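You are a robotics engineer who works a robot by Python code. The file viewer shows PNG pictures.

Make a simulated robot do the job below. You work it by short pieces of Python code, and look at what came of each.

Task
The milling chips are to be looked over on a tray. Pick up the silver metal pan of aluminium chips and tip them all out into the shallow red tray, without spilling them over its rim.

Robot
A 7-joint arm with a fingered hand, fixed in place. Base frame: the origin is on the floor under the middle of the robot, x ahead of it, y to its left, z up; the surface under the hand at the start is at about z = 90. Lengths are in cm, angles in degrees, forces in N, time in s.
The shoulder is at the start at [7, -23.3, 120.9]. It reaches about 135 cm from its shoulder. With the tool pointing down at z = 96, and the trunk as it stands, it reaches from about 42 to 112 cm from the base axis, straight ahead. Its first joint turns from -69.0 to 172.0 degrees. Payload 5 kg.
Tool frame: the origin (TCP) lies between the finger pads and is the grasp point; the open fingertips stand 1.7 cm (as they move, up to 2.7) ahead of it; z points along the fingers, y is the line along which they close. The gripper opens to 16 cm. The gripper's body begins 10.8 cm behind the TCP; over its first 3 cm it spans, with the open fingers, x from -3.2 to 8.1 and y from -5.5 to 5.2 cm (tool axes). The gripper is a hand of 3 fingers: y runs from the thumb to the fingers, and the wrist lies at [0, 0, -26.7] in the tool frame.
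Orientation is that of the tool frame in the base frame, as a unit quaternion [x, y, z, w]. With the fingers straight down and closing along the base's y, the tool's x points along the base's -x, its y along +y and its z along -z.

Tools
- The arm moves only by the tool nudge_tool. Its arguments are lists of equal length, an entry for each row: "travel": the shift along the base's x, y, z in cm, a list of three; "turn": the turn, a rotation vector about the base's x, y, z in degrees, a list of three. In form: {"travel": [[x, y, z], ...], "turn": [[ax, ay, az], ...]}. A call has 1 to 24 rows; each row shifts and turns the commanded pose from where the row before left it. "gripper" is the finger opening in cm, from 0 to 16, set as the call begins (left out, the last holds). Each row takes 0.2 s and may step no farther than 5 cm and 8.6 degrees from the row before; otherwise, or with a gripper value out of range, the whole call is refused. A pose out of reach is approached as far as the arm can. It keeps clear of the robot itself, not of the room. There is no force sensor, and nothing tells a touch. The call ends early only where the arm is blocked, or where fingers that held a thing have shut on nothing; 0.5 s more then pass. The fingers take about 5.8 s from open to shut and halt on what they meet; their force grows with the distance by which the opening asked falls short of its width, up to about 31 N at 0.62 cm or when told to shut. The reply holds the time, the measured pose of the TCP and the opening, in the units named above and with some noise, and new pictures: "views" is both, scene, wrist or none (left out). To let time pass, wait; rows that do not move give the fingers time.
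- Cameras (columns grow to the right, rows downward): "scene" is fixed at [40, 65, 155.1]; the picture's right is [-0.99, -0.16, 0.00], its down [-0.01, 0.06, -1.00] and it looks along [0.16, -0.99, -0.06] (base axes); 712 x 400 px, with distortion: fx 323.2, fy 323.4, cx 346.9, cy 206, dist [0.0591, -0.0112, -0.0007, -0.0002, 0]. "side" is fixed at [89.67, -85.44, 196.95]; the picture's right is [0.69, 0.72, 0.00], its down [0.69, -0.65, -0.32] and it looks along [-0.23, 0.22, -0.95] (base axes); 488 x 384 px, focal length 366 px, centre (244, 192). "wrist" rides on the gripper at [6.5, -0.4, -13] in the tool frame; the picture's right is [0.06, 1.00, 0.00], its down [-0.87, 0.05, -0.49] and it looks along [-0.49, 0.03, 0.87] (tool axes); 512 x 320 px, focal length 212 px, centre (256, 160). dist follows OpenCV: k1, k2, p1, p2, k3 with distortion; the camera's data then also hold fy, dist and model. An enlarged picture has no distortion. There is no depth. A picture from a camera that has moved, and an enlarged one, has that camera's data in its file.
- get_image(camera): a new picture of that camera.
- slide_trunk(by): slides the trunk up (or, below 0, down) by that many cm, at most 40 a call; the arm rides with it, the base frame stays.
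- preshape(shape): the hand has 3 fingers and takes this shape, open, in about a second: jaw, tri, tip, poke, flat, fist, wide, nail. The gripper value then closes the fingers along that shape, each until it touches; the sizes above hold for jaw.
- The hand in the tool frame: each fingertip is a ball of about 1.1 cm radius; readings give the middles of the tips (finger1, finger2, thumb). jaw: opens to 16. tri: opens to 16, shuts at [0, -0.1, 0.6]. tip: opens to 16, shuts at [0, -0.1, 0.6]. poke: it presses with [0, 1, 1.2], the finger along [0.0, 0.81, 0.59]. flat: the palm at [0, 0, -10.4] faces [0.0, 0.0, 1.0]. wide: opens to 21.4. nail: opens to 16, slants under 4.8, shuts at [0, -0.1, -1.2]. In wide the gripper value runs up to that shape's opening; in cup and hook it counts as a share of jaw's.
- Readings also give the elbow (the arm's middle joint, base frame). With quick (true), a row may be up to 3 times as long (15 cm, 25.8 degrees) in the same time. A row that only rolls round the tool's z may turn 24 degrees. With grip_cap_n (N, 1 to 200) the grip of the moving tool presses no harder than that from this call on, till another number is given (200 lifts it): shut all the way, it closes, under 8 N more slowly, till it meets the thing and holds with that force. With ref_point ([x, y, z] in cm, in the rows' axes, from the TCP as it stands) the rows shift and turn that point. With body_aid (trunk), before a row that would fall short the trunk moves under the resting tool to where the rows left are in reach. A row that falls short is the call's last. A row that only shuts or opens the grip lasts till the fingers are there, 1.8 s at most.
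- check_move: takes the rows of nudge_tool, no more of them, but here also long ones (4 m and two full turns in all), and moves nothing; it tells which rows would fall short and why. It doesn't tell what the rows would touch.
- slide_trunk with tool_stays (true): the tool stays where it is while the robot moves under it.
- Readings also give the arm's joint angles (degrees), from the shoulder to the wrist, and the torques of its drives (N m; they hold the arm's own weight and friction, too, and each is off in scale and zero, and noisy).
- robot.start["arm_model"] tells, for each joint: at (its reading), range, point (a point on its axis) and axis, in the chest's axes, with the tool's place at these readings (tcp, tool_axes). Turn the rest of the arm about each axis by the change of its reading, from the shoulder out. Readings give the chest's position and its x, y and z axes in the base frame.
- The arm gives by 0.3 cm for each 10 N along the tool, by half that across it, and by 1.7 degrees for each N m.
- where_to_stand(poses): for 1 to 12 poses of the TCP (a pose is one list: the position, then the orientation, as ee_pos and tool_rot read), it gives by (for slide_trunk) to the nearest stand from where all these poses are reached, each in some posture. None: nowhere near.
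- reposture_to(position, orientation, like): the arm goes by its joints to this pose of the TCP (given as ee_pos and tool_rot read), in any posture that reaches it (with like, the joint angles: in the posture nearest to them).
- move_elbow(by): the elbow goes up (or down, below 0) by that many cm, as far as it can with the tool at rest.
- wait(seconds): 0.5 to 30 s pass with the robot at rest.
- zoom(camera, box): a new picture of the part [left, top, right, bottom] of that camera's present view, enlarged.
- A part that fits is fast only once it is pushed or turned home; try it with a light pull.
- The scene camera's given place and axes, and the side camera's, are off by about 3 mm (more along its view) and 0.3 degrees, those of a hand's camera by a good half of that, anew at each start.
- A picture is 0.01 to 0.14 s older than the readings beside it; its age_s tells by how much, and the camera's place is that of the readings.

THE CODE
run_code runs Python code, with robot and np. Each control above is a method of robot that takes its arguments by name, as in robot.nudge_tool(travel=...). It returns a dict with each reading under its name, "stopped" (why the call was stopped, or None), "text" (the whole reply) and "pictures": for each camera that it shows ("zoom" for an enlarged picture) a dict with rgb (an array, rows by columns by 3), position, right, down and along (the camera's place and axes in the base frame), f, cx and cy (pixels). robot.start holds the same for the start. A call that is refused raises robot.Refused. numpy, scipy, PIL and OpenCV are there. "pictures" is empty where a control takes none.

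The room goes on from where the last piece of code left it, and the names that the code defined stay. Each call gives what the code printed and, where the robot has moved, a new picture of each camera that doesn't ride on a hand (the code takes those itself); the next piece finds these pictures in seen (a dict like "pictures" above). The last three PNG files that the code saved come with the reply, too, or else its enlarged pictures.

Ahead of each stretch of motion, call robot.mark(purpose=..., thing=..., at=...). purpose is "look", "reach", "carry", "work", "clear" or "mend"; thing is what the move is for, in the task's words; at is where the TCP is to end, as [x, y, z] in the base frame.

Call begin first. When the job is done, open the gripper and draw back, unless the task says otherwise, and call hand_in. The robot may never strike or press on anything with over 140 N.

Request:
begin()

```text
The code runs in /workdir/runs/start0.
t: 0.0
ee_pos: [46.67, -65.14, 121.48]
tool_rot: [0.0, 1.0, 0.0, -0.001]
width: 16.01
shape: jaw
fingertips: [[1.53, 8.99, 0.65], [-1.42, 8.99, 0.71], [0.0, -9.3, 0.49]]
joint angles: [12.8, 131.0, -4.7, 112.4, -82.9, 40.5, 18.5]
joint torques: [10.26, 32.29, 14.07, -10.22, -0.16, -0.37, 0.1]
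elbow: [2.47, -65.91, 157.37]
trunk travel left (down, up): [-59.9, 34.1]
chest position: [0.22, -0.69, 120.79]
chest axes: [[1.0, 0.0004, -0.0016], [-0.0004, 1.0, 0.0056], [0.0016, -0.0056, 1.0]]
at 0 s; pictures: scene, side
```

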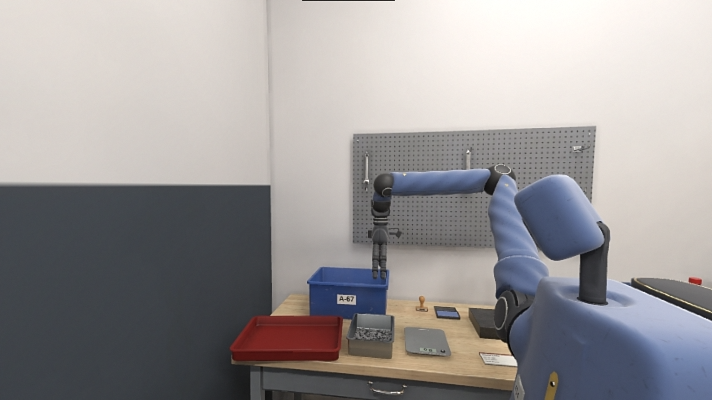

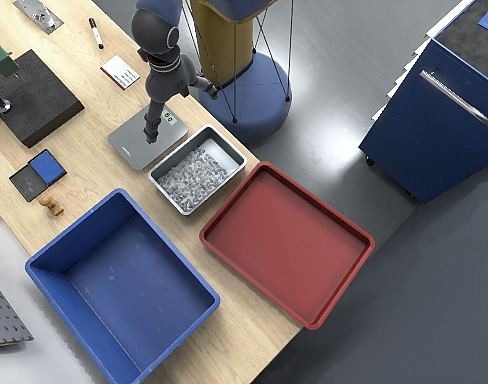

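```python
print(robot.start.keys())
print(robot.start['arm_model'])
from PIL import Image
def save(p,name):
    Image.fromarray(p['rgb']).save(name)
z1=robot.zoom(camera='side',box=[135,110,265,230])['pictures']['zoom']
z2=robot.zoom(camera='scene',box=[325,295,425,370])['pictures']['zoom']
w=robot.get_image(camera='wrist')['pictures']['wrist']
save(z1,'z1.png');save(z2,'z2.png');save(w,'w.png')
for p in (z1,z2,w): print({k:(v if k!='rgb' else v.shape) for k,v in p.items()})
```

```text
dict_keys(['stopped', 'text', 't', 'ee_pos', 'tool_rot', 'width', 'shape', 'fingertips', 'joint angles', 'joint torques', 'elbow', 'trunk travel left (down, up)', 'chest position', 'chest axes', 'pictures', 'arm_model'])
{'at': [12.82, 130.98, -4.68, 112.39, -82.89, 40.47, 18.48], 'range': [[-66.0, 170.0], [-23.0, 147.0], [-147.0, 147.0], [2.0, 144.0], [-84.0, 84.0], [-115.0, 115.0], [-172.0, 172.0]], 'point': [[6.8, -13.84, 0.14], [6.8, -22.64, 0.19], [4.33, -35.3, 11.03], [2.28, -65.03, 36.95], [44.2, -57.64, 35.42], [46.15, -63.52, 28.31], [46.17, -63.57, 22.81]], 'axis': [[0.0, -1.0, 0.0056], [-0.9747, -0.0013, -0.2235], [-0.1466, -0.7513, 0.6435], [-0.0887, 0.6579, 0.7479], [0.2398, -0.7147, 0.6571], [0.9483, 0.3173, -0.0011], [0.0024, -0.0105, -0.9999]], 'slides': [False, False, False, False, False, False, False], 'tcp': [46.22, -63.8, 1.64], 'tool_axes': [[-1.0, -0.0003, -0.0024], [-0.0003, 0.9999, -0.0105], [0.0024, -0.0105, -0.9999]]}
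{'position': array([ 89.67, -85.44, 196.95]), 'right': array([0.6894, 0.7244, 0.    ]), 'down': array([ 0.6865, -0.6533, -0.3193]), 'along': array([-0.2313,  0.2201, -0.9476]), 'f': 1169.7, 'cx': 384.8, 'cy': 262.4, 'age_s': 0.105, 'rgb': (384, 488, 3)}
{'position': array([ 40. ,  65. , 155.1]), 'right': array([-0.9878, -0.1557,  0.    ]), 'down': array([-0.0095,  0.06  , -0.9982]), 'along': array([ 0.1554, -0.986 , -0.0608]), 'f': 1751.1, 'cx': 204.9, 'cy': -478.6, 'age_s': 0.093, 'rgb': (398, 712, 3)}
{'position': array([ 40.18, -65.57, 134.61]), 'right': array([-6.29e-02,  9.98e-01,  1.00e-04]), 'down': array([0.869 , 0.0547, 0.4917]), 'along': array([ 0.4907,  0.031 , -0.8707]), 'f': 212.4, 'cx': 256.0, 'cy': 160.0, 'age_s': 0.081, 'rgb': (320, 512, 3)}
at 0 s; pictures: z1.png, z2.png, w.png
```

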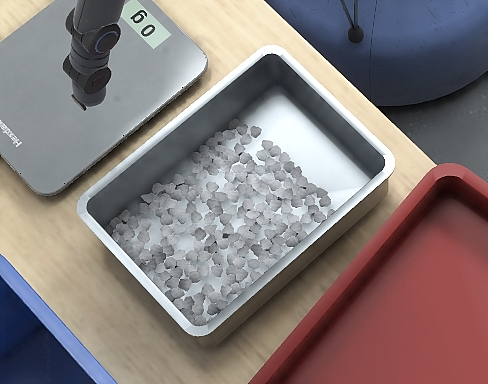

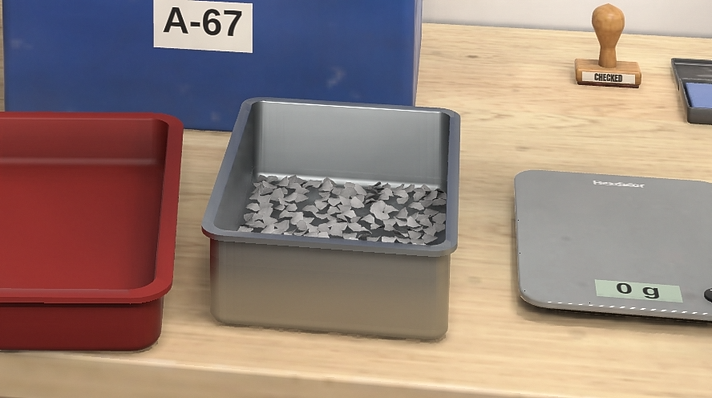

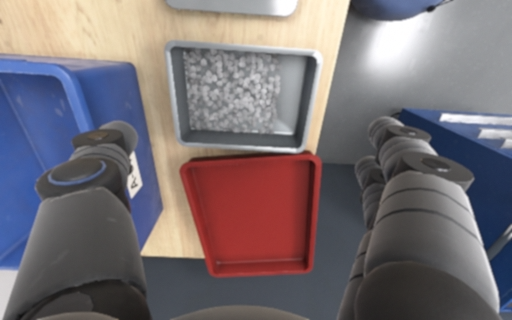

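```python
z3=robot.zoom(camera='side',box=[185,150,395,340])['pictures']['zoom']
z4=robot.zoom(camera='scene',box=[220,295,360,375])['pictures']['zoom']
z5=robot.zoom(camera='wrist',box=[140,20,350,170])['pictures']['zoom']
def up(p,name,s=2):
    im=Image.fromarray(p['rgb']); im.resize((im.width*s,im.height*s),Image.LANCZOS).save(name)
up(z3,'z3.png');up(z4,'z4.png');up(z5,'z5.png')
for p in (z3,z4,z5): print({k:(v if k!='rgb' else v.shape) for k,v in p.items()})
```

```text
{'position': array([ 89.67, -85.44, 196.95]), 'right': array([0.6894, 0.7244, 0.    ]), 'down': array([ 0.6865, -0.6533, -0.3193]), 'along': array([-0.2313,  0.2201, -0.9476]), 'f': 738.8, 'cx': 151.0, 'cy': 84.9, 'age_s': 0.105, 'rgb': (384, 488, 3)}
{'position': array([ 40. ,  65. , 155.1]), 'right': array([-0.9878, -0.1557,  0.    ]), 'down': array([-0.0095,  0.06  , -0.9982]), 'along': array([ 0.1554, -0.986 , -0.0608]), 'f': 1633.8, 'cx': 639.6, 'cy': -444.5, 'age_s': 0.093, 'rgb': (398, 712, 3)}
{'position': array([ 40.18, -65.57, 134.61]), 'right': array([-6.29e-02,  9.98e-01,  1.00e-04]), 'down': array([0.869 , 0.0547, 0.4917]), 'along': array([ 0.4907,  0.031 , -0.8707]), 'f': 453.1, 'cx': 279.5, 'cy': 298.7, 'age_s': 0.081, 'rgb': (320, 512, 3)}
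at 0 s; pictures: z3.png, z4.png, z5.png
```

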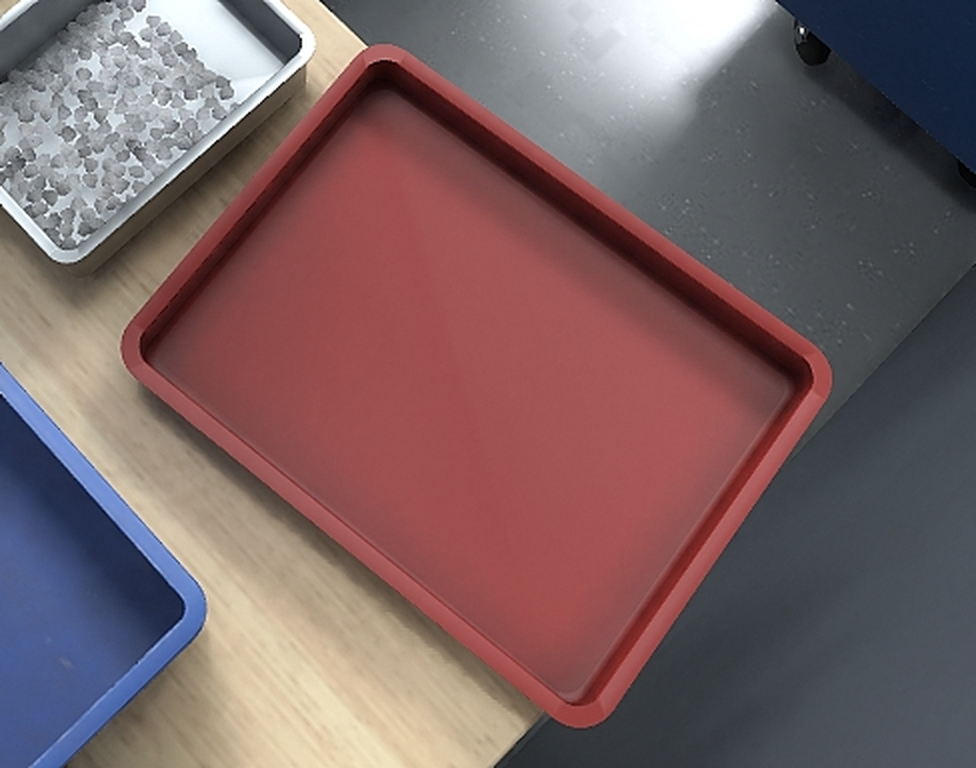

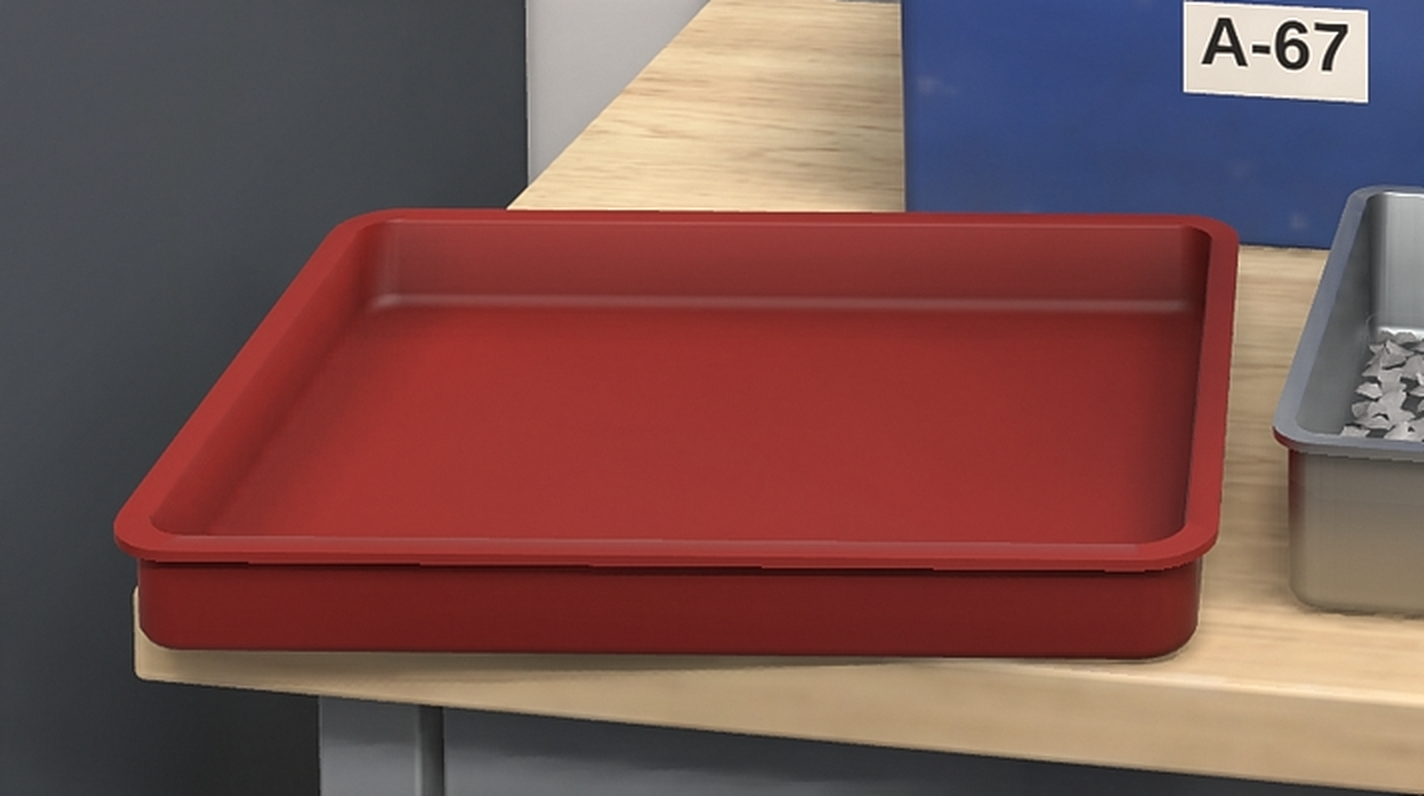

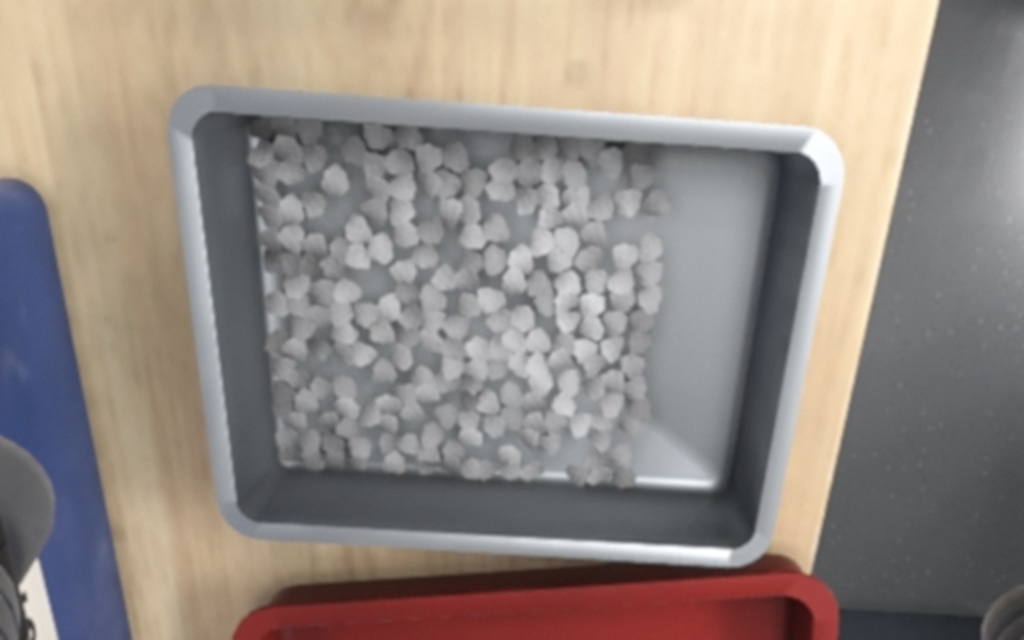

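```python
def ray(p,u,v):
    d=p['along']+p['right']*(u-p['cx'])/p['f']+p['down']*(v-p['cy'])/p['f']
    return np.array(p['position']),d/np.linalg.norm(d)
def tri(*obs):
    A=np.zeros((3,3));b=np.zeros(3);rs=[]
    for p,u,v in obs:
        o,d=ray(p,u,v);M=np.eye(3)-np.outer(d,d);A+=M;b+=M@o;rs.append((o,M))
    X=np.linalg.solve(A,b)
    return X.round(2),[round(float(np.linalg.norm(M@(X-o))),2) for o,M in rs]
def onz(p,u,v,z):
    o,d=ray(p,u,v);return (o+d*(z-o[2])/d[2]).round(2)
def proj(p,X):
    d=np.array(X)-p['position'];z=d@p['along']
    return np.array([p['cx']+p['f']*(d@p['right'])/z,p['cy']+p['f']*(d@p['down'])/z]).T
print('pan')
print('--',tri((z1,70,204),(z2,462,108),(z5,83,41)))
print('-+',tri((z1,275,38),(z2,457,254),(z5,425,64)))
print('++',tri((z1,402,163),(z2,198,236),(z5,383.5,285)))
print('+-',tri((z1,200,343),(z2,243,97),(z5,111,268.5)))
print('tray')
print('--',tri((z3,105/2,357/2),(z4,1241/2,215/2),(w,178,160)))
print('-+',tri((z3,377/2,28/2),(z4,1217/2,568/2),(w,323,152)))
print('++',tri((z3,845/2,367/2),(z4,97/2,558/2),(w,313,274)))
print('+-',tri((z3,587/2,745/2),(z4,355/2,208/2),(w,209,278)))
for z in (89,90,91):
    print(z,'pan bottom',onz(z2,215,322,z),onz(z2,445,339,z),'tray bottom',onz(z4,75,324,z),onz(z4,595,329,z), 'table corner', onz(z4,67,324,z))
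sc=robot.start['pictures']['scene'];sd=robot.start['pictures']['side']
print('bin', tri((sd,222,298),(sc,306,281)), tri((sd,121,186),(sc,388,285),(w,70,63)))
```

```text
pan
-- (array([ 41.12, -79.43,  97.31]), [0.32, 0.09, 0.24])
-+ (array([ 41.12, -54.43,  96.87]), [0.41, 0.11, 0.38])
++ (array([ 59.32, -54.45,  96.92]), [0.12, 0.02, 0.12])
+- (array([ 59.37, -79.51,  97.11]), [0.35, 0.12, 0.41])
tray
-- (array([ 64.72, -81.3 ,  94.22]), [0.39, 0.46, 0.61])
-+ (array([ 60.28, -49.81,  94.27]), [0.15, 0.16, 0.24])
++ (array([101.5 , -44.11,  94.64]), [0.12, 0.27, 0.34])
+- (array([105.8 , -75.74,  94.81]), [0.35, 0.15, 0.44])
89 pan bottom [ 58.58 -57.63  89.  ] [ 41.95 -57.87  89.  ] tray bottom [101.36 -47.67  89.  ] [ 62.04 -53.14  89.  ] table corner [101.96 -47.58  89.  ]
90 pan bottom [ 58.3  -55.77  90.  ] [ 41.92 -56.01  90.  ] tray bottom [100.43 -45.97  90.  ] [ 61.71 -51.36  90.  ] table corner [101.02 -45.87  90.  ]
91 pan bottom [ 58.02 -53.92  91.  ] [ 41.89 -54.15  91.  ] tray bottom [ 99.5  -44.26  91.  ] [ 61.38 -49.57  91.  ] table corner [100.09 -44.17  91.  ]
bin (array([ 83.81, -86.42, 108.67]), [0.41, 0.41]) (array([ 44.26, -86.73, 108.05]), [0.58, 0.37, 0.47])
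at 0 s; pictures: none, as the robot has not moved
```

```python
h1=robot.zoom(camera='side',box=[125,45,235,150])['pictures']['zoom']
h2=robot.zoom(camera='scene',box=[340,165,430,290])['pictures']['zoom']
up(h1,'h1.png');up(h2,'h2.png');up(w,'w2.png')
```

```text
at 0 s; pictures: h1.png, h2.png, w2.png
```

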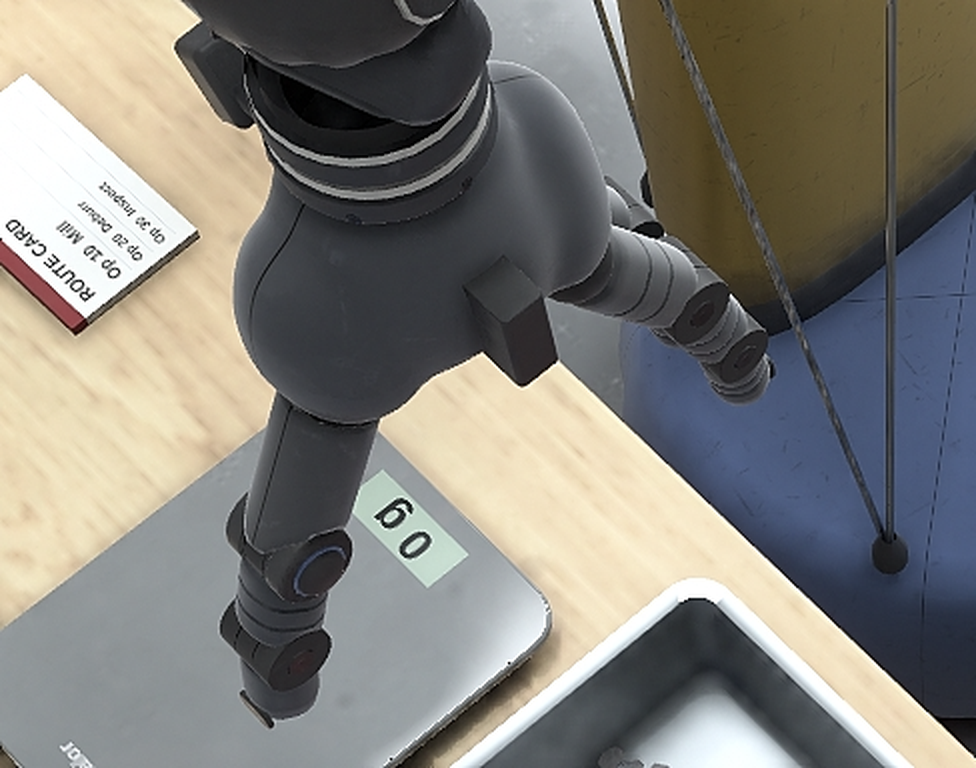

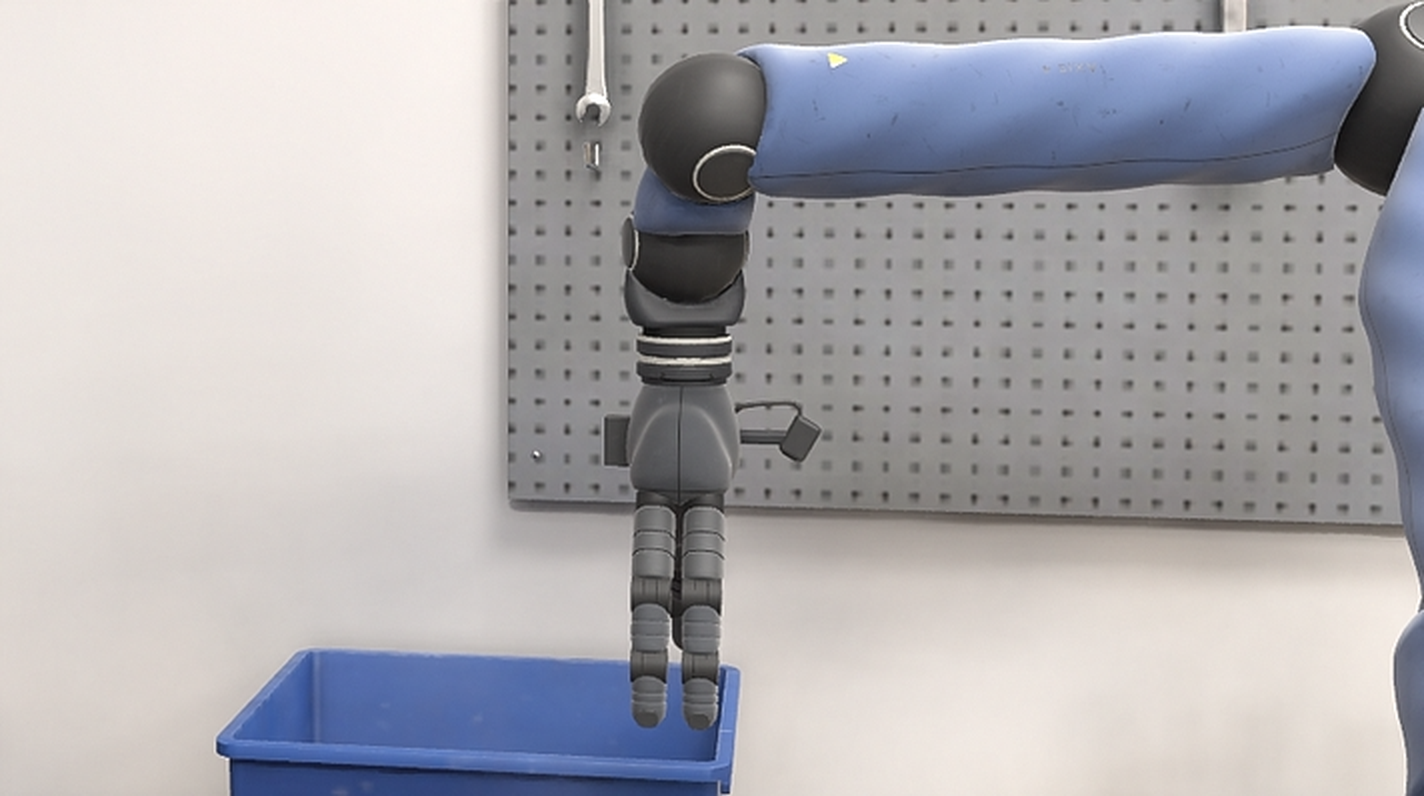

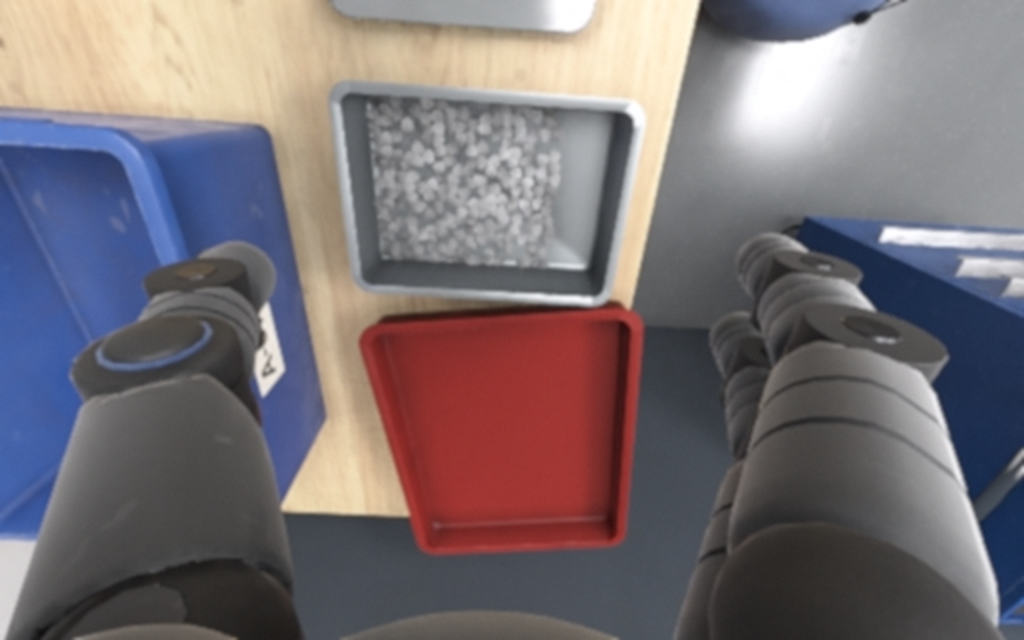

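```python
from scipy.spatial.transform import Rotation as Rot
S=robot.start
R0=Rot.from_quat(S['tool_rot']).as_matrix();P0=np.array(S['ee_pos'])
def toolplane(p,u,v,x,R=R0,P=P0):
    o,d=ray(p,u,v);o=R.T@(o-P);d=R.T@d
    return (o+d*(x-o[0])/d[0]).round(2)
print('thumb PIP',toolplane(w,76,171,1.4),'DIP',toolplane(w,98.5,136.5,1.2))
print('f1 PIP',toolplane(w,436,166,2.8),'DIP',toolplane(w,409,132,2.7))
print('side: thumb PIP',toolplane(h1,321/2,570/2,-1.4),'DIP',toolplane(h1,301/2,660/2,-1.2),'tip',toolplane(h1,280/2,686/2,0),'base',toolplane(h1,330/2,400/2,0))
print('side: f2 PIP',toolplane(h1,702/2,312/2,-2.8),'DIP',toolplane(h1,744/2,355/2,-2.7),'tip',toolplane(h1,740/2,373/2,-1.5),'base',toolplane(h1,585/2,265/2,-1.5))
AM=S['arm_model']
pts=np.array(AM['point']);axs=np.array(AM['axis']);q0=np.array(AM['at']);rng=np.array(AM['range'])
CP=np.array(S['chest position']);CA=np.array(S['chest axes']).T
def fk(q,dz=0,full=False):
    R=np.eye(3);t=np.zeros(3);J=[]
    for i in range(7):
        J.append(R@pts[i]+t)
        Ri=Rot.from_rotvec(axs[i]/np.linalg.norm(axs[i])*np.radians(q[i]-q0[i])).as_matrix()
        t=R@(pts[i]-Ri@pts[i])+t;R=R@Ri
    p=CA@(R@np.array(AM['tcp'])+t)+CP+[0,0,dz];Rt=CA@R@np.array(AM['tool_axes']).T
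    if full: return p,Rt,np.array([CA@j+CP+[0,0,dz] for j in J])
    return p,Rt
print(fk(q0,full=True))
print('scale',onz(z1,212,52,92),onz(z1,48,202,92), 'table edge',onz(z1,270,5,90),onz(z1,435,163,90))
```

```text
thumb PIP [ 1.4  -7.46 -5.81] DIP [ 1.2  -9.01 -2.03]
f1 PIP [ 2.8   6.61 -6.26] DIP [ 2.7   8.09 -2.39]
side: thumb PIP [-1.4  -6.71 -5.16] DIP [-1.2  -8.42 -1.42] tip [ 0.   -9.07  1.17] base [ 0.   -3.95 -9.65]
side: f2 PIP [-2.8   7.24 -5.63] DIP [-2.7   8.67 -1.75] tip [-1.5   9.28  1.23] base [-1.5   4.31 -9.51]
(array([ 46.468144, -64.480696, 121.998768]), array([[-1.00000372e+00, -7.16760000e-04,  8.04360000e-04],
       [-6.86560000e-04,  9.99958680e-01, -4.89960000e-03],
       [-8.01680000e-04, -4.90008000e-03, -9.99962640e-01]]), array([[  7.02576 , -14.528064, 120.841616],
       [  7.02936 , -23.328344, 120.842336],
       [  4.581768, -36.050036, 131.615392],
       [  2.585132, -65.926008, 157.372184],
       [ 44.499728, -58.510672, 155.816496],
       [ 46.440704, -64.350076, 148.670448],
       [ 46.451924, -64.369268, 143.170136]]))
scale [ 35.83 -58.25  92.  ] [ 37.23 -80.34  92.  ] table edge [ 34.81 -49.75  90.  ] [ 59.45 -49.8   90.  ]
at 0 s; pictures: none, as the robot has not moved
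```

```python
from scipy.spatial.transform import Slerp
def RX(a):return Rot.from_euler('x',a,degrees=True).as_matrix()
def RY(a):return Rot.from_euler('y',a,degrees=True).as_matrix()
def RZ(a):return Rot.from_euler('z',a,degrees=True).as_matrix()
def rv(R):return np.degrees(Rot.from_matrix(R).as_rotvec())
cmd=[P0.copy(),R0.copy()]
def rows(poses,start=None):
    p,R=start or cmd;T=[];U=[]
    for p2,R2 in poses:
        T.append((p2-p).tolist());U.append(rv(R2@R.T).tolist());p,R=p2,R2
    return T,U
PAN0=np.array([50.22,-66.95,97.0])
s=45
Rg=RX(-s)@np.array([[0,-1,0],[-1,0,0],[0,0,-1]],float).T
print(Rg.T)
Pg=np.array([42.0,-66.8,94.0])-Rg[:,2]*0.6
Ppre=Pg-Rg[:,2]*5+np.array([-0.3,0,3.5])
gp,gR=Pg-PAN0,Rg   # tool in pan frame
LIP=np.array([0,-12.5,0])
def tool_from_lip(lip,yaw,tilt):
    Rp=RZ(yaw)@RX(tilt);return np.array(lip)+Rp@(gp-LIP),Rp@gR
for yaw in (-82,-110):
    way=[(Ppre,Rg),(Pg,Rg),(Pg+[0,0,10],Rg),tool_from_lip([66,-70,106],yaw/2,15),tool_from_lip([84,-62.5,102],yaw,40),tool_from_lip([85,-62.5,97],yaw,70),tool_from_lip([86,-62.5,95],yaw,100),tool_from_lip([90,-62,95],yaw,135)]
    T,U=rows(way)
    print([p.round(1).tolist() for p,_ in way])
    print(robot.check_move(travel=T,turn=U)['text'])
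from scipy.optimize import least_squares
def ik(p,R,qs,dz=0,wm=0.01):
    mid=rng.mean(1);half=(rng[:,1]-rng[:,0])/2
    def f(q):
        a,B=fk(q,dz);return np.r_[a-p,rv(B@R.T)*0.5,(q-qs)*0.001,wm*((q-mid)/half)**3*10]
    r=least_squares(f,np.clip(qs,rng[:,0]+.01,rng[:,1]-.01),bounds=(rng[:,0],rng[:,1]))
    return r.x,np.linalg.norm(r.fun[:6])
q=q0
for p,R in way:
    q,e=ik(p,R,q);print(q.round(0),round(e,2),fk(q,full=True)[2][3:6].round(0).tolist())
```

```text
[[ 0.         -0.70710678  0.70710678]
 [-1.          0.          0.        ]
 [ 0.         -0.70710678 -0.70710678]]
[[41.7, -62.8, 101.5], [42.0, -66.4, 94.4], [42.0, -66.4, 104.4], [68.5, -54.6, 106.9], [94.4, -52.7, 108.4], [90.7, -53.4, 108.4], [85.1, -54.3, 108.3], [81.5, -54.9, 106.1]]
would fall short: row 1, 4, 5 (row 1: joint 2, 4 at its end (1 is at the shoulder); short by 0.5 cm and 2.0 degrees; another posture of the arm reaches the last pose; with body_aid the robot looks for a place from which the rows are in reach)
fingertips at the last pose, as now bent (base frame): [[80.8, -45.8, 104.8], [80.8, -45.8, 107.8], [83.1, -63.8, 106.3]]
[[41.7, -62.8, 101.5], [42.0, -66.4, 94.4], [42.0, -66.4, 104.4], [72.2, -55.6, 106.9], [97.8, -58.8, 108.4], [94.3, -57.1, 108.4], [89.1, -54.9, 108.3], [85.8, -51.7, 106.1]]
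would fall short: row 1, 4, 5, 6 (row 1: joint 2, 4 at its end (1 is at the shoulder); short by 0.5 cm and 2.0 degrees; another posture of the arm reaches the last pose; with body_aid the robot looks for a place from which the rows are in reach)
fingertips at the last pose, as now bent (base frame): [[89.4, -43.4, 104.8], [89.4, -43.4, 107.8], [83.0, -60.5, 106.3]]
[-21. 147.  -3. 144. -71.  -8. -21.] 0.39 [[27.0, -54.0, 163.0], [43.0, -38.0, 127.0], [42.0, -44.0, 120.0]]
[-29. 140.  -5. 141. -73. -18. -20.] 0.0 [[31.0, -60.0, 156.0], [45.0, -42.0, 120.0], [42.0, -48.0, 113.0]]
[-14. 142.  -6. 142. -75.  -8. -29.] 0.0 [[21.0, -58.0, 163.0], [43.0, -41.0, 130.0], [42.0, -48.0, 123.0]]
[-42. 147.  22.  89. -84.  38. -10.] 3.47 [[42.0, -53.0, 154.0], [79.0, -42.0, 137.0], [80.0, -49.0, 130.0]]
[-62. 147.  44.  45. -84.  38.  25.] 4.22 [[51.0, -52.0, 141.0], [94.0, -54.0, 142.0], [95.0, -59.0, 134.0]]
[-46. 134.  38.  83. -59.  12.  54.] 0.0 [[39.0, -62.0, 147.0], [79.0, -50.0, 140.0], [84.0, -53.0, 133.0]]
[-38. 123.  31. 111. -45. -30.  61.] 0.0 [[29.0, -70.0, 144.0], [64.0, -48.0, 132.0], [69.0, -47.0, 124.0]]
[-52. 126.  10. 120.  59. -70.  -7.] 0.0 [[36.0, -68.0, 138.0], [55.0, -50.0, 105.0], [61.0, -43.0, 106.0]]
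at 0 s; pictures: scene, side
```

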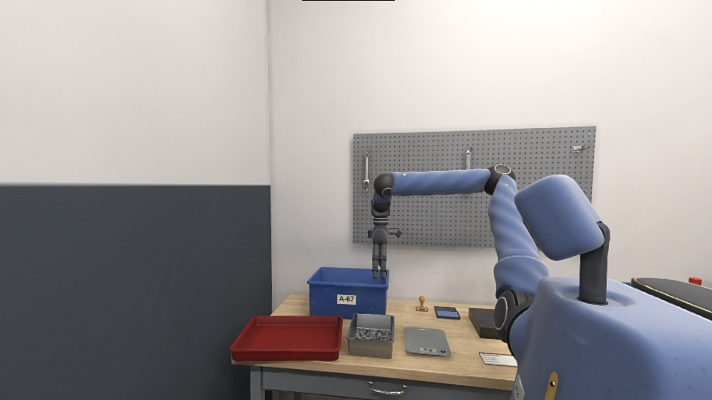

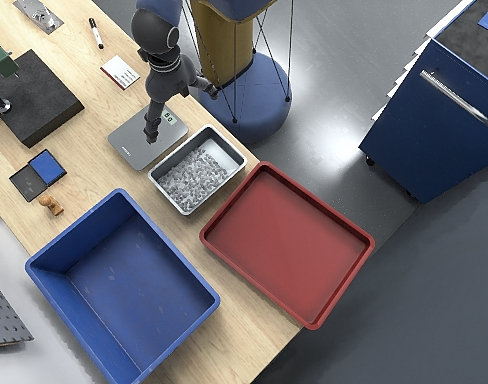

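```python
def dense(way,start,mm=4,dd=8):
    out=[];p,R=start
    for p2,R2 in way:
        v=rv(R2@R.T);n=int(max(1,np.ceil(max(np.linalg.norm(p2-p)/mm,np.linalg.norm(v)/dd))))
        for i in range(1,n+1): out.append((p+(p2-p)*i/n,Rot.from_rotvec(np.radians(v*i/n)).as_matrix()@R))
        p,R=p2,R2
    return out
axn=axs/np.linalg.norm(axs,axis=1)[:,None]
def rod(a,t):
    K=np.array([[0,-a[2],a[1]],[a[2],0,-a[0]],[-a[1],a[0],0]]);return np.eye(3)+np.sin(t)*K+(1-np.cos(t))*K@K
def fkj(q,dz):
    R=np.eye(3);t=np.zeros(3);J=[];A=[]
    for i in range(7):
        J.append(CA@(R@pts[i]+t)+CP+[0,0,dz]);A.append(CA@R@axn[i])
        Ri=rod(axn[i],np.radians(q[i]-q0[i]));t=R@(pts[i]-Ri@pts[i])+t;R=R@Ri
    p=CA@(R@np.array(AM['tcp'])+t)+CP+[0,0,dz];Rt=CA@R@np.array(AM['tool_axes']).T
    J=np.array(J);A=np.array(A)
    return p,Rt,np.r_[np.cross(A,p-J).T*np.pi/180,A.T*0.5],J
def track(p,R,q,dz):
    q=q.copy()
    for it in range(25):
        a,B,Jm,J=fkj(q,dz);e=np.r_[p-a,rv(R@B.T)*0.5]
        if np.linalg.norm(e)<0.01:break
        free=np.ones(7,bool)
        for k in range(3):
            Jf=Jm*free;dq=Jf.T@np.linalg.solve(Jf@Jf.T+1e-3*np.eye(6),e)
            bad=((q>=rng[:,1]-1e-6)&(dq>0))|((q<=rng[:,0]+1e-6)&(dq<0))
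            if not bad.any():break
            free&=~bad
        q=np.clip(q+dq*min(1,10/np.abs(dq).max()),rng[:,0],rng[:,1])
    return q,np.linalg.norm(e),J
def mkway(s,yaw,end=135):
    Rg=RX(-s)@np.array([[0,-1,0],[-1,0,0],[0,0,-1]],float).T
    Pg=np.array([42.0,-66.8,94.0])-Rg[:,2]*0.6
    Ppre=Pg-Rg[:,2]*5+np.array([-0.3,0,3.5]);gp=Pg-PAN0
    def tl(lip,yaw,tilt):
        Rp=RZ(yaw)@RX(tilt);return np.array(lip)+Rp@(gp-LIP),Rp@Rg
    C=np.array([83.1,-62.7,0]);b=RZ(yaw)@np.array([0,1,0.])
    return [(Ppre,Rg),(Pg,Rg),(Pg+[0,0,10],Rg),tl([66,-70,106],yaw/2,15),tl(C+[0,0,102],yaw,45),tl(C+b+[0,0,97],yaw,70),tl(C+2*b+[0,0,95],yaw,100),tl(C+5*b+[0,0,95],yaw,end)]
for s_ in (45,55):
  for yaw in (8,-40,-82,-110):
    for dz in (10,20,30):
        wy=mkway(s_,yaw);q=q0.copy();Q=[];E=[]
        n0=len(dense(wy[:1],(P0+[0,0,dz],R0)))
        for p,R in dense(wy,(P0+[0,0,dz],R0)):
            q,e,J=track(p,R,q,dz);Q.append(q);E.append(e)
        Q=np.array(Q);m=np.minimum(Q-rng[:,0],rng[:,1]-Q)[n0:].min(0)
        print(s_,yaw,dz,'err',round(max(E),2),'margins',m.round(0),'step',np.abs(np.diff(Q,axis=0)).max().round(0),'end',q.round(0))
```

```text
45 8 10 err 7.84 margins [  0.   8. 120.   3.   8.   0.  88.] step 12.0 end [-66. 122.  23.  57. -47. 115. -84.]
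45 8 20 err 12.96 margins [  0.   8. 118.   7.  11.  18.  97.] step 35.0 end [-66. 112.  29.  66. -20.  97. -55.]
45 8 30 err 17.37 margins [  0.   0. 125.  13.  24.  31. 110.] step 33.0 end [-66. 110.  22.  73.   0.  84. -41.]
45 -40 10 err 0.01 margins [  5.   1. 113.   3.   8.  70. 152.] step 25.0 end [-61.  95.  24.  91.  39.  45.   3.]
45 -40 20 err 2.95 margins [  0.   3. 110.   7.  11.  74. 151.] step 42.0 end [-66. 105.  10.  87.  60.  36.   9.]
45 -40 30 err 8.25 margins [  0.   0. 112.  13.  22.  81. 152.] step 30.0 end [-66. 103.  10.  91.  47.  34.  -2.]
45 -82 10 err 0.01 margins [  0.   0. 103.   3.   3.  78. 145.] step 17.0 end [-66.  95.  28. 116.  40. -17. -14.]
45 -82 20 err 2.19 margins [  0.   0. 105.   7.   9.  82. 144.] step 25.0 end [-66. 122.  -4. 108.  75. -26.  -5.]
45 -82 30 err 9.77 margins [  0.   0. 120.  13.  15.  81. 137.] step 24.0 end [-66. 112.   4. 106.  61. -18.  -5.]
45 -110 10 err 0.93 margins [  0.   0.  98.   3.   0.  48. 117.] step 38.0 end [-66. 130.   6. 116.  84. -67. -20.]
45 -110 20 err 3.89 margins [  0.   0. 114.   7.   4.  38. 112.] step 28.0 end [-66. 147.  -8. 112.  63. -77.  21.]
45 -110 30 err 8.25 margins [  0.   0. 123.  13.  13.  36. 105.] step 15.0 end [-66. 147.  -1. 113.  19. -79.  59.]
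55 8 10 err 4.9 margins [  0.   1. 118.   2.   0.   9.  86.] step 20.0 end [-66. 119.  29.  58. -31. 105. -65.]
55 8 20 err 9.37 margins [  0.   0. 121.   7.   5.  22.  94.] step 39.0 end [-66. 114.  26.  66.  -4.  93. -43.]
55 8 30 err 13.79 margins [  0.   0. 121.  13.  10.  33. 100.] step 44.0 end [-66. 113.  17.  71.  12.  82. -34.]
55 -40 10 err 0.34 margins [  9.   0. 103.   2.   0.  70. 149.] step 15.0 end [-57.  89.  36.  95.   4.  45. -14.]
55 -40 20 err 1.95 margins [  0.   0. 103.   7.   4.  73. 148.] step 27.0 end [-66. 101.  20.  88.  38.  42.  -1.]
55 -40 30 err 7.82 margins [  0.   0. 109.  13.   7.  80. 150.] step 30.0 end [-66. 105.  10.  89.  42.  35.  -3.]
55 -82 10 err 3.45 margins [  0.   0.  92.   2.   0.  79. 147.] step 15.0 end [-66.  89.  40. 118.  17. -19. -10.]
55 -82 20 err 2.7 margins [  0.   0. 105.   7.   0.  77. 144.] step 19.0 end [-66. 102.  19. 112.  40. -20.  -9.]
55 -82 30 err 7.82 margins [  0.   0. 120.  13.   7.  78. 137.] step 25.0 end [-66. 112.   6. 108.  48. -21.  -2.]
55 -110 10 err 5.34 margins [  0.   0.  98.   2.   0.  51. 116.] step 36.0 end [-63. 111.  27. 120.  35. -64.  -2.]
55 -110 20 err 6.5 margins [  0.   0. 111.   7.   0.  44. 112.] step 35.0 end [-66. 137.   0. 114.  59. -71.  12.]
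55 -110 30 err 7.82 margins [  0.   0. 122.  13.   7.  43. 105.] step 15.0 end [-66. 147.  -3. 112.  21. -72.  57.]
at 0 s; pictures: none, as the robot has not moved
```

```python
def mkway(s,yaw,end=130,side=-1):
    Rg=RX(-s)@np.array([[0,-1,0],[-1,0,0],[0,0,-1]],float).T
    Pg=np.array([50.22+side*8.22,-66.8,94.0])-Rg[:,2]*0.6
    Ppre=Pg-Rg[:,2]*3+np.array([-0.3,0,5]);gp=Pg-PAN0
    def tl(lip,yaw,tilt):
        Rp=RZ(yaw)@RX(tilt);return np.array(lip)+Rp@(gp-LIP),Rp@Rg
    C=np.array([82.1,-62.7,0]);b=RZ(yaw)@np.array([0,1,0.])
    return [(Ppre,Rg),(Pg,Rg),(Pg+[0,0,8],Rg),tl([66,-72,105],yaw/2,5),tl(C-b*3+[0,0,102],yaw*.9,35),tl(C+b+[0,0,97],yaw,70),tl(C+2*b+[0,0,95],yaw,100),tl(C+5*b+[0,0,95],yaw,end)]
for side in (-1,1):
 for s_ in (45,55):
  for yaw in (-30,-50,-65,-82):
    for dz in (0,7,14):
        wy=mkway(s_,yaw,side=side);q=q0.copy();Q=[];E=[]
        n0=len(dense(wy[:1],(P0+[0,0,dz],R0)))
        for p,R in dense(wy,(P0+[0,0,dz],R0)):
            q,e,J=track(p,R,q,dz);Q.append(q);E.append(e)
        Q=np.array(Q);m=np.minimum(Q-rng[:,0],rng[:,1]-Q)[n0:].min(0)
        if max(E)<0.3: print(side,s_,yaw,dz,'err',round(max(E),2),'margins',m.round(0),'step',np.abs(np.diff(Q,axis=0)).max().round(0),'end',q.round(0))
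for side in (-1,1):
 for s_ in (40,50):
  for yaw in (-30,-50,-82):
    T,U=rows(mkway(s_,yaw,side=side));r=robot.check_move(travel=T,turn=U);print(side,s_,yaw,r['text'].split('\n')[0])
print(r.keys())
```

```text
-1 45 -30 0 err 0.01 margins [ 19.   0. 106.   1.   1.  56. 143.] step 19.0 end [-47.  89.  35.  91.   1.  59. -10.]
-1 45 -30 7 err 0.01 margins [  6.   0. 108.   3.   5.  56. 142.] step 25.0 end [-60.  93.  35.  88.  19.  59.  -4.]
-1 45 -30 14 err 0.01 margins [  0.   0. 108.   5.   8.  59. 141.] step 47.0 end [-66. 104.  18.  81.  56.  52.  14.]
-1 45 -50 7 err 0.28 margins [ 14.   0. 102.   3.   0.  82. 151.] step 13.0 end [-48.  83.  32. 104.   4.  31. -13.]
-1 45 -50 14 err 0.01 margins [  3.   0. 103.   5.   3.  84. 156.] step 17.0 end [-63.  90.  31. 100.  22.  31.  -9.]
-1 40 -30 every row is in reach
-1 40 -50 every row is in reach
-1 40 -82 would fall short: row 4, 5 (row 4: joint 2, 5 at its end (1 is at the shoulder); short by 5.8 cm and 9.0 degrees; another posture of the arm reaches the last pose; with body_aid the robot looks for a place from which the rows are in reach)
-1 50 -30 would fall short: row 1, 4, 5 (row 1: joint 2, 4 at its end (1 is at the shoulder); short by 0.6 cm and 3.0 degrees; another posture of the arm reaches the last pose; with body_aid the robot looks for a place from which the rows are in reach)
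-1 50 -50 would fall short: row 1, 4, 5 (row 1: joint 2, 4 at its end (1 is at the shoulder); short by 0.6 cm and 3.0 degrees; another posture of the arm reaches the last pose; with body_aid the robot looks for a place from which the rows are in reach)
-1 50 -82 would fall short: row 1, 4, 5, 6 (row 1: joint 2, 4 at its end (1 is at the shoulder); short by 0.6 cm and 3.0 degrees; another posture of the arm reaches the last pose; with body_aid the robot looks for a place from which the rows are in reach)
1 40 -30 would fall short: row 5, 8 (row 5: joint 2, 5 at its end (1 is at the shoulder); short by 3.4 cm and 6.0 degrees; another posture of the arm reaches the last pose; with body_aid the robot looks for a place from which the rows are in reach)
1 40 -50 would fall short: row 4, 5 (row 4: joint 2, 5 at its end (1 is at the shoulder); short by 4.3 cm and 5.0 degrees; another posture of the arm reaches the last pose; with body_aid the robot looks for a place from which the rows are in reach)
1 40 -82 would fall short: row 4, 5 (row 4: joint 2, 5 at its end (1 is at the shoulder); short by 8.0 cm and 14.0 degrees; another posture of the arm reaches the last pose; with body_aid the robot looks for a place from which the rows are in reach)
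1 50 -30 would fall short: row 4, 5, 6, 8 (row 4: joint 2, 5 at its end (1 is at the shoulder); short by 9.9 cm and 8.0 degrees; another posture of the arm reaches the last pose; with body_aid the robot looks for a place from which the rows are in reach)
1 50 -50 would fall short: row 4, 5, 6 (row 4: joint 2, 5 at its end (1 is at the shoulder); short by 12.6 cm and 15.0 degrees; another posture of the arm reaches the last pose; with body_aid the robot looks for a place from which the rows are in reach)
1 50 -82 would fall short: row 4, 5, 6 (row 4: joint 2, 5 at its end (1 is at the shoulder); short by 15.7 cm and 29.0 degrees; another posture of the arm reaches the last pose; with body_aid the robot looks for a place from which the rows are in reach)
dict_keys(['stopped', 'text', 'would fall short', 'fingertips at the last pose, as now bent (base frame)', 'pictures'])
at 0 s; pictures: scene, side
```

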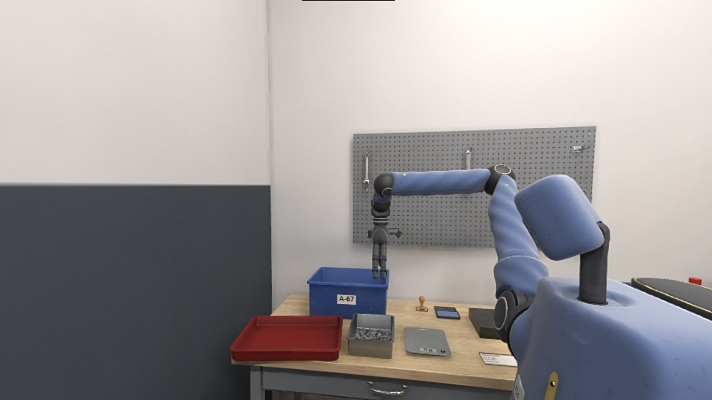

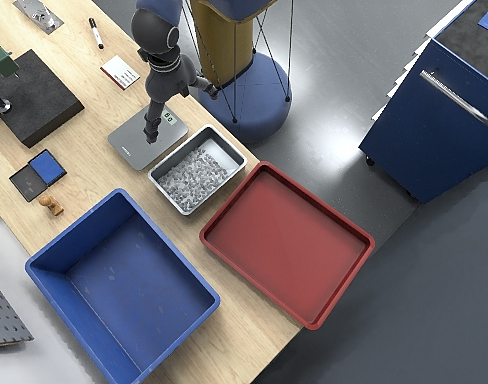

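```python
s=40
Rg=RX(-s)@np.array([[0,-1,0],[-1,0,0],[0,0,-1]],float).T
Pg=np.array([42.0,-67.0,94.0])-Rg[:,2]*0.6
Ppre=Pg-Rg[:,2]*2+np.array([-0.3,0,5.5])
def ease(n):return (1-np.cos(np.pi*np.arange(1,n+1)/n))/2
def line(p2,R2,n,start=None):
    p,R=start or cmd;v=rv(R2@R.T)
    return [(p+(p2-p)*u,Rot.from_rotvec(np.radians(v*u)).as_matrix()@R) for u in ease(n)]
def go(poses,check=True,**kw):
    global last
    T,U=rows(poses)
    if check:
        c=robot.check_move(travel=T,turn=U)
        if not c['text'].startswith('every row'):
            print(c['text']);return None
    last=robot.nudge_tool(travel=T,turn=U,**kw)
    cmd[0],cmd[1]=poses[-1][0].copy(),poses[-1][1].copy()
    print(last['text']);print('stopped',last['stopped'],'err',(np.array(last['ee_pos'])-cmd[0]).round(2),rv(Rot.from_quat(last['tool_rot']).as_matrix()@cmd[1].T).round(1))
    return last
robot.mark(purpose='reach',thing='silver metal pan',at=Pg.round(1).tolist())
r=go(line(Ppre,Rg,20),gripper=5.5,views='wrist')
if r:
    w1=r['pictures']['wrist'];up(w1,'w1.png')
    a=robot.zoom(camera='side',box=[125,100,265,230])['pictures']['zoom'];up(a,'a.png')
    b=robot.zoom(camera='scene',box=[325,285,435,370])['pictures']['zoom'];up(b,'b.png')
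```

```text
t: 5.1
ee_pos: [41.46, -65.23, 101.75]
tool_rot: [-0.663, 0.668, -0.24, -0.24]
width: 5.49
shape: jaw
fingertips: [[1.55, 3.81, 0.67], [-1.48, 3.8, 0.6], [0.0, -4.04, 0.52]]
joint angles: [-12.4, 138.5, -5.2, 142.6, -74.8, -6.8, -29.7]
joint torques: [18.16, 24.34, 8.31, -4.53, -2.18, -1.01, 0.09]
elbow: [19.71, -61.36, 161.07]
joints allow a turn about the tool's z of: [200.0, -140.0]
trunk travel left (down, up): [-59.9, 34.1]
chest position: [0.26, -0.55, 120.89]
chest axes: [[1.0, 0.0, -0.0022], [0.0, 1.0, 0.0049], [0.0022, -0.0049, 1.0]]
stopped None err [-0.24  0.1   0.26] [ 0.3 -0.1 -0.4]
at 5 s; pictures: scene, side, w1.png, a.png, b.png
```

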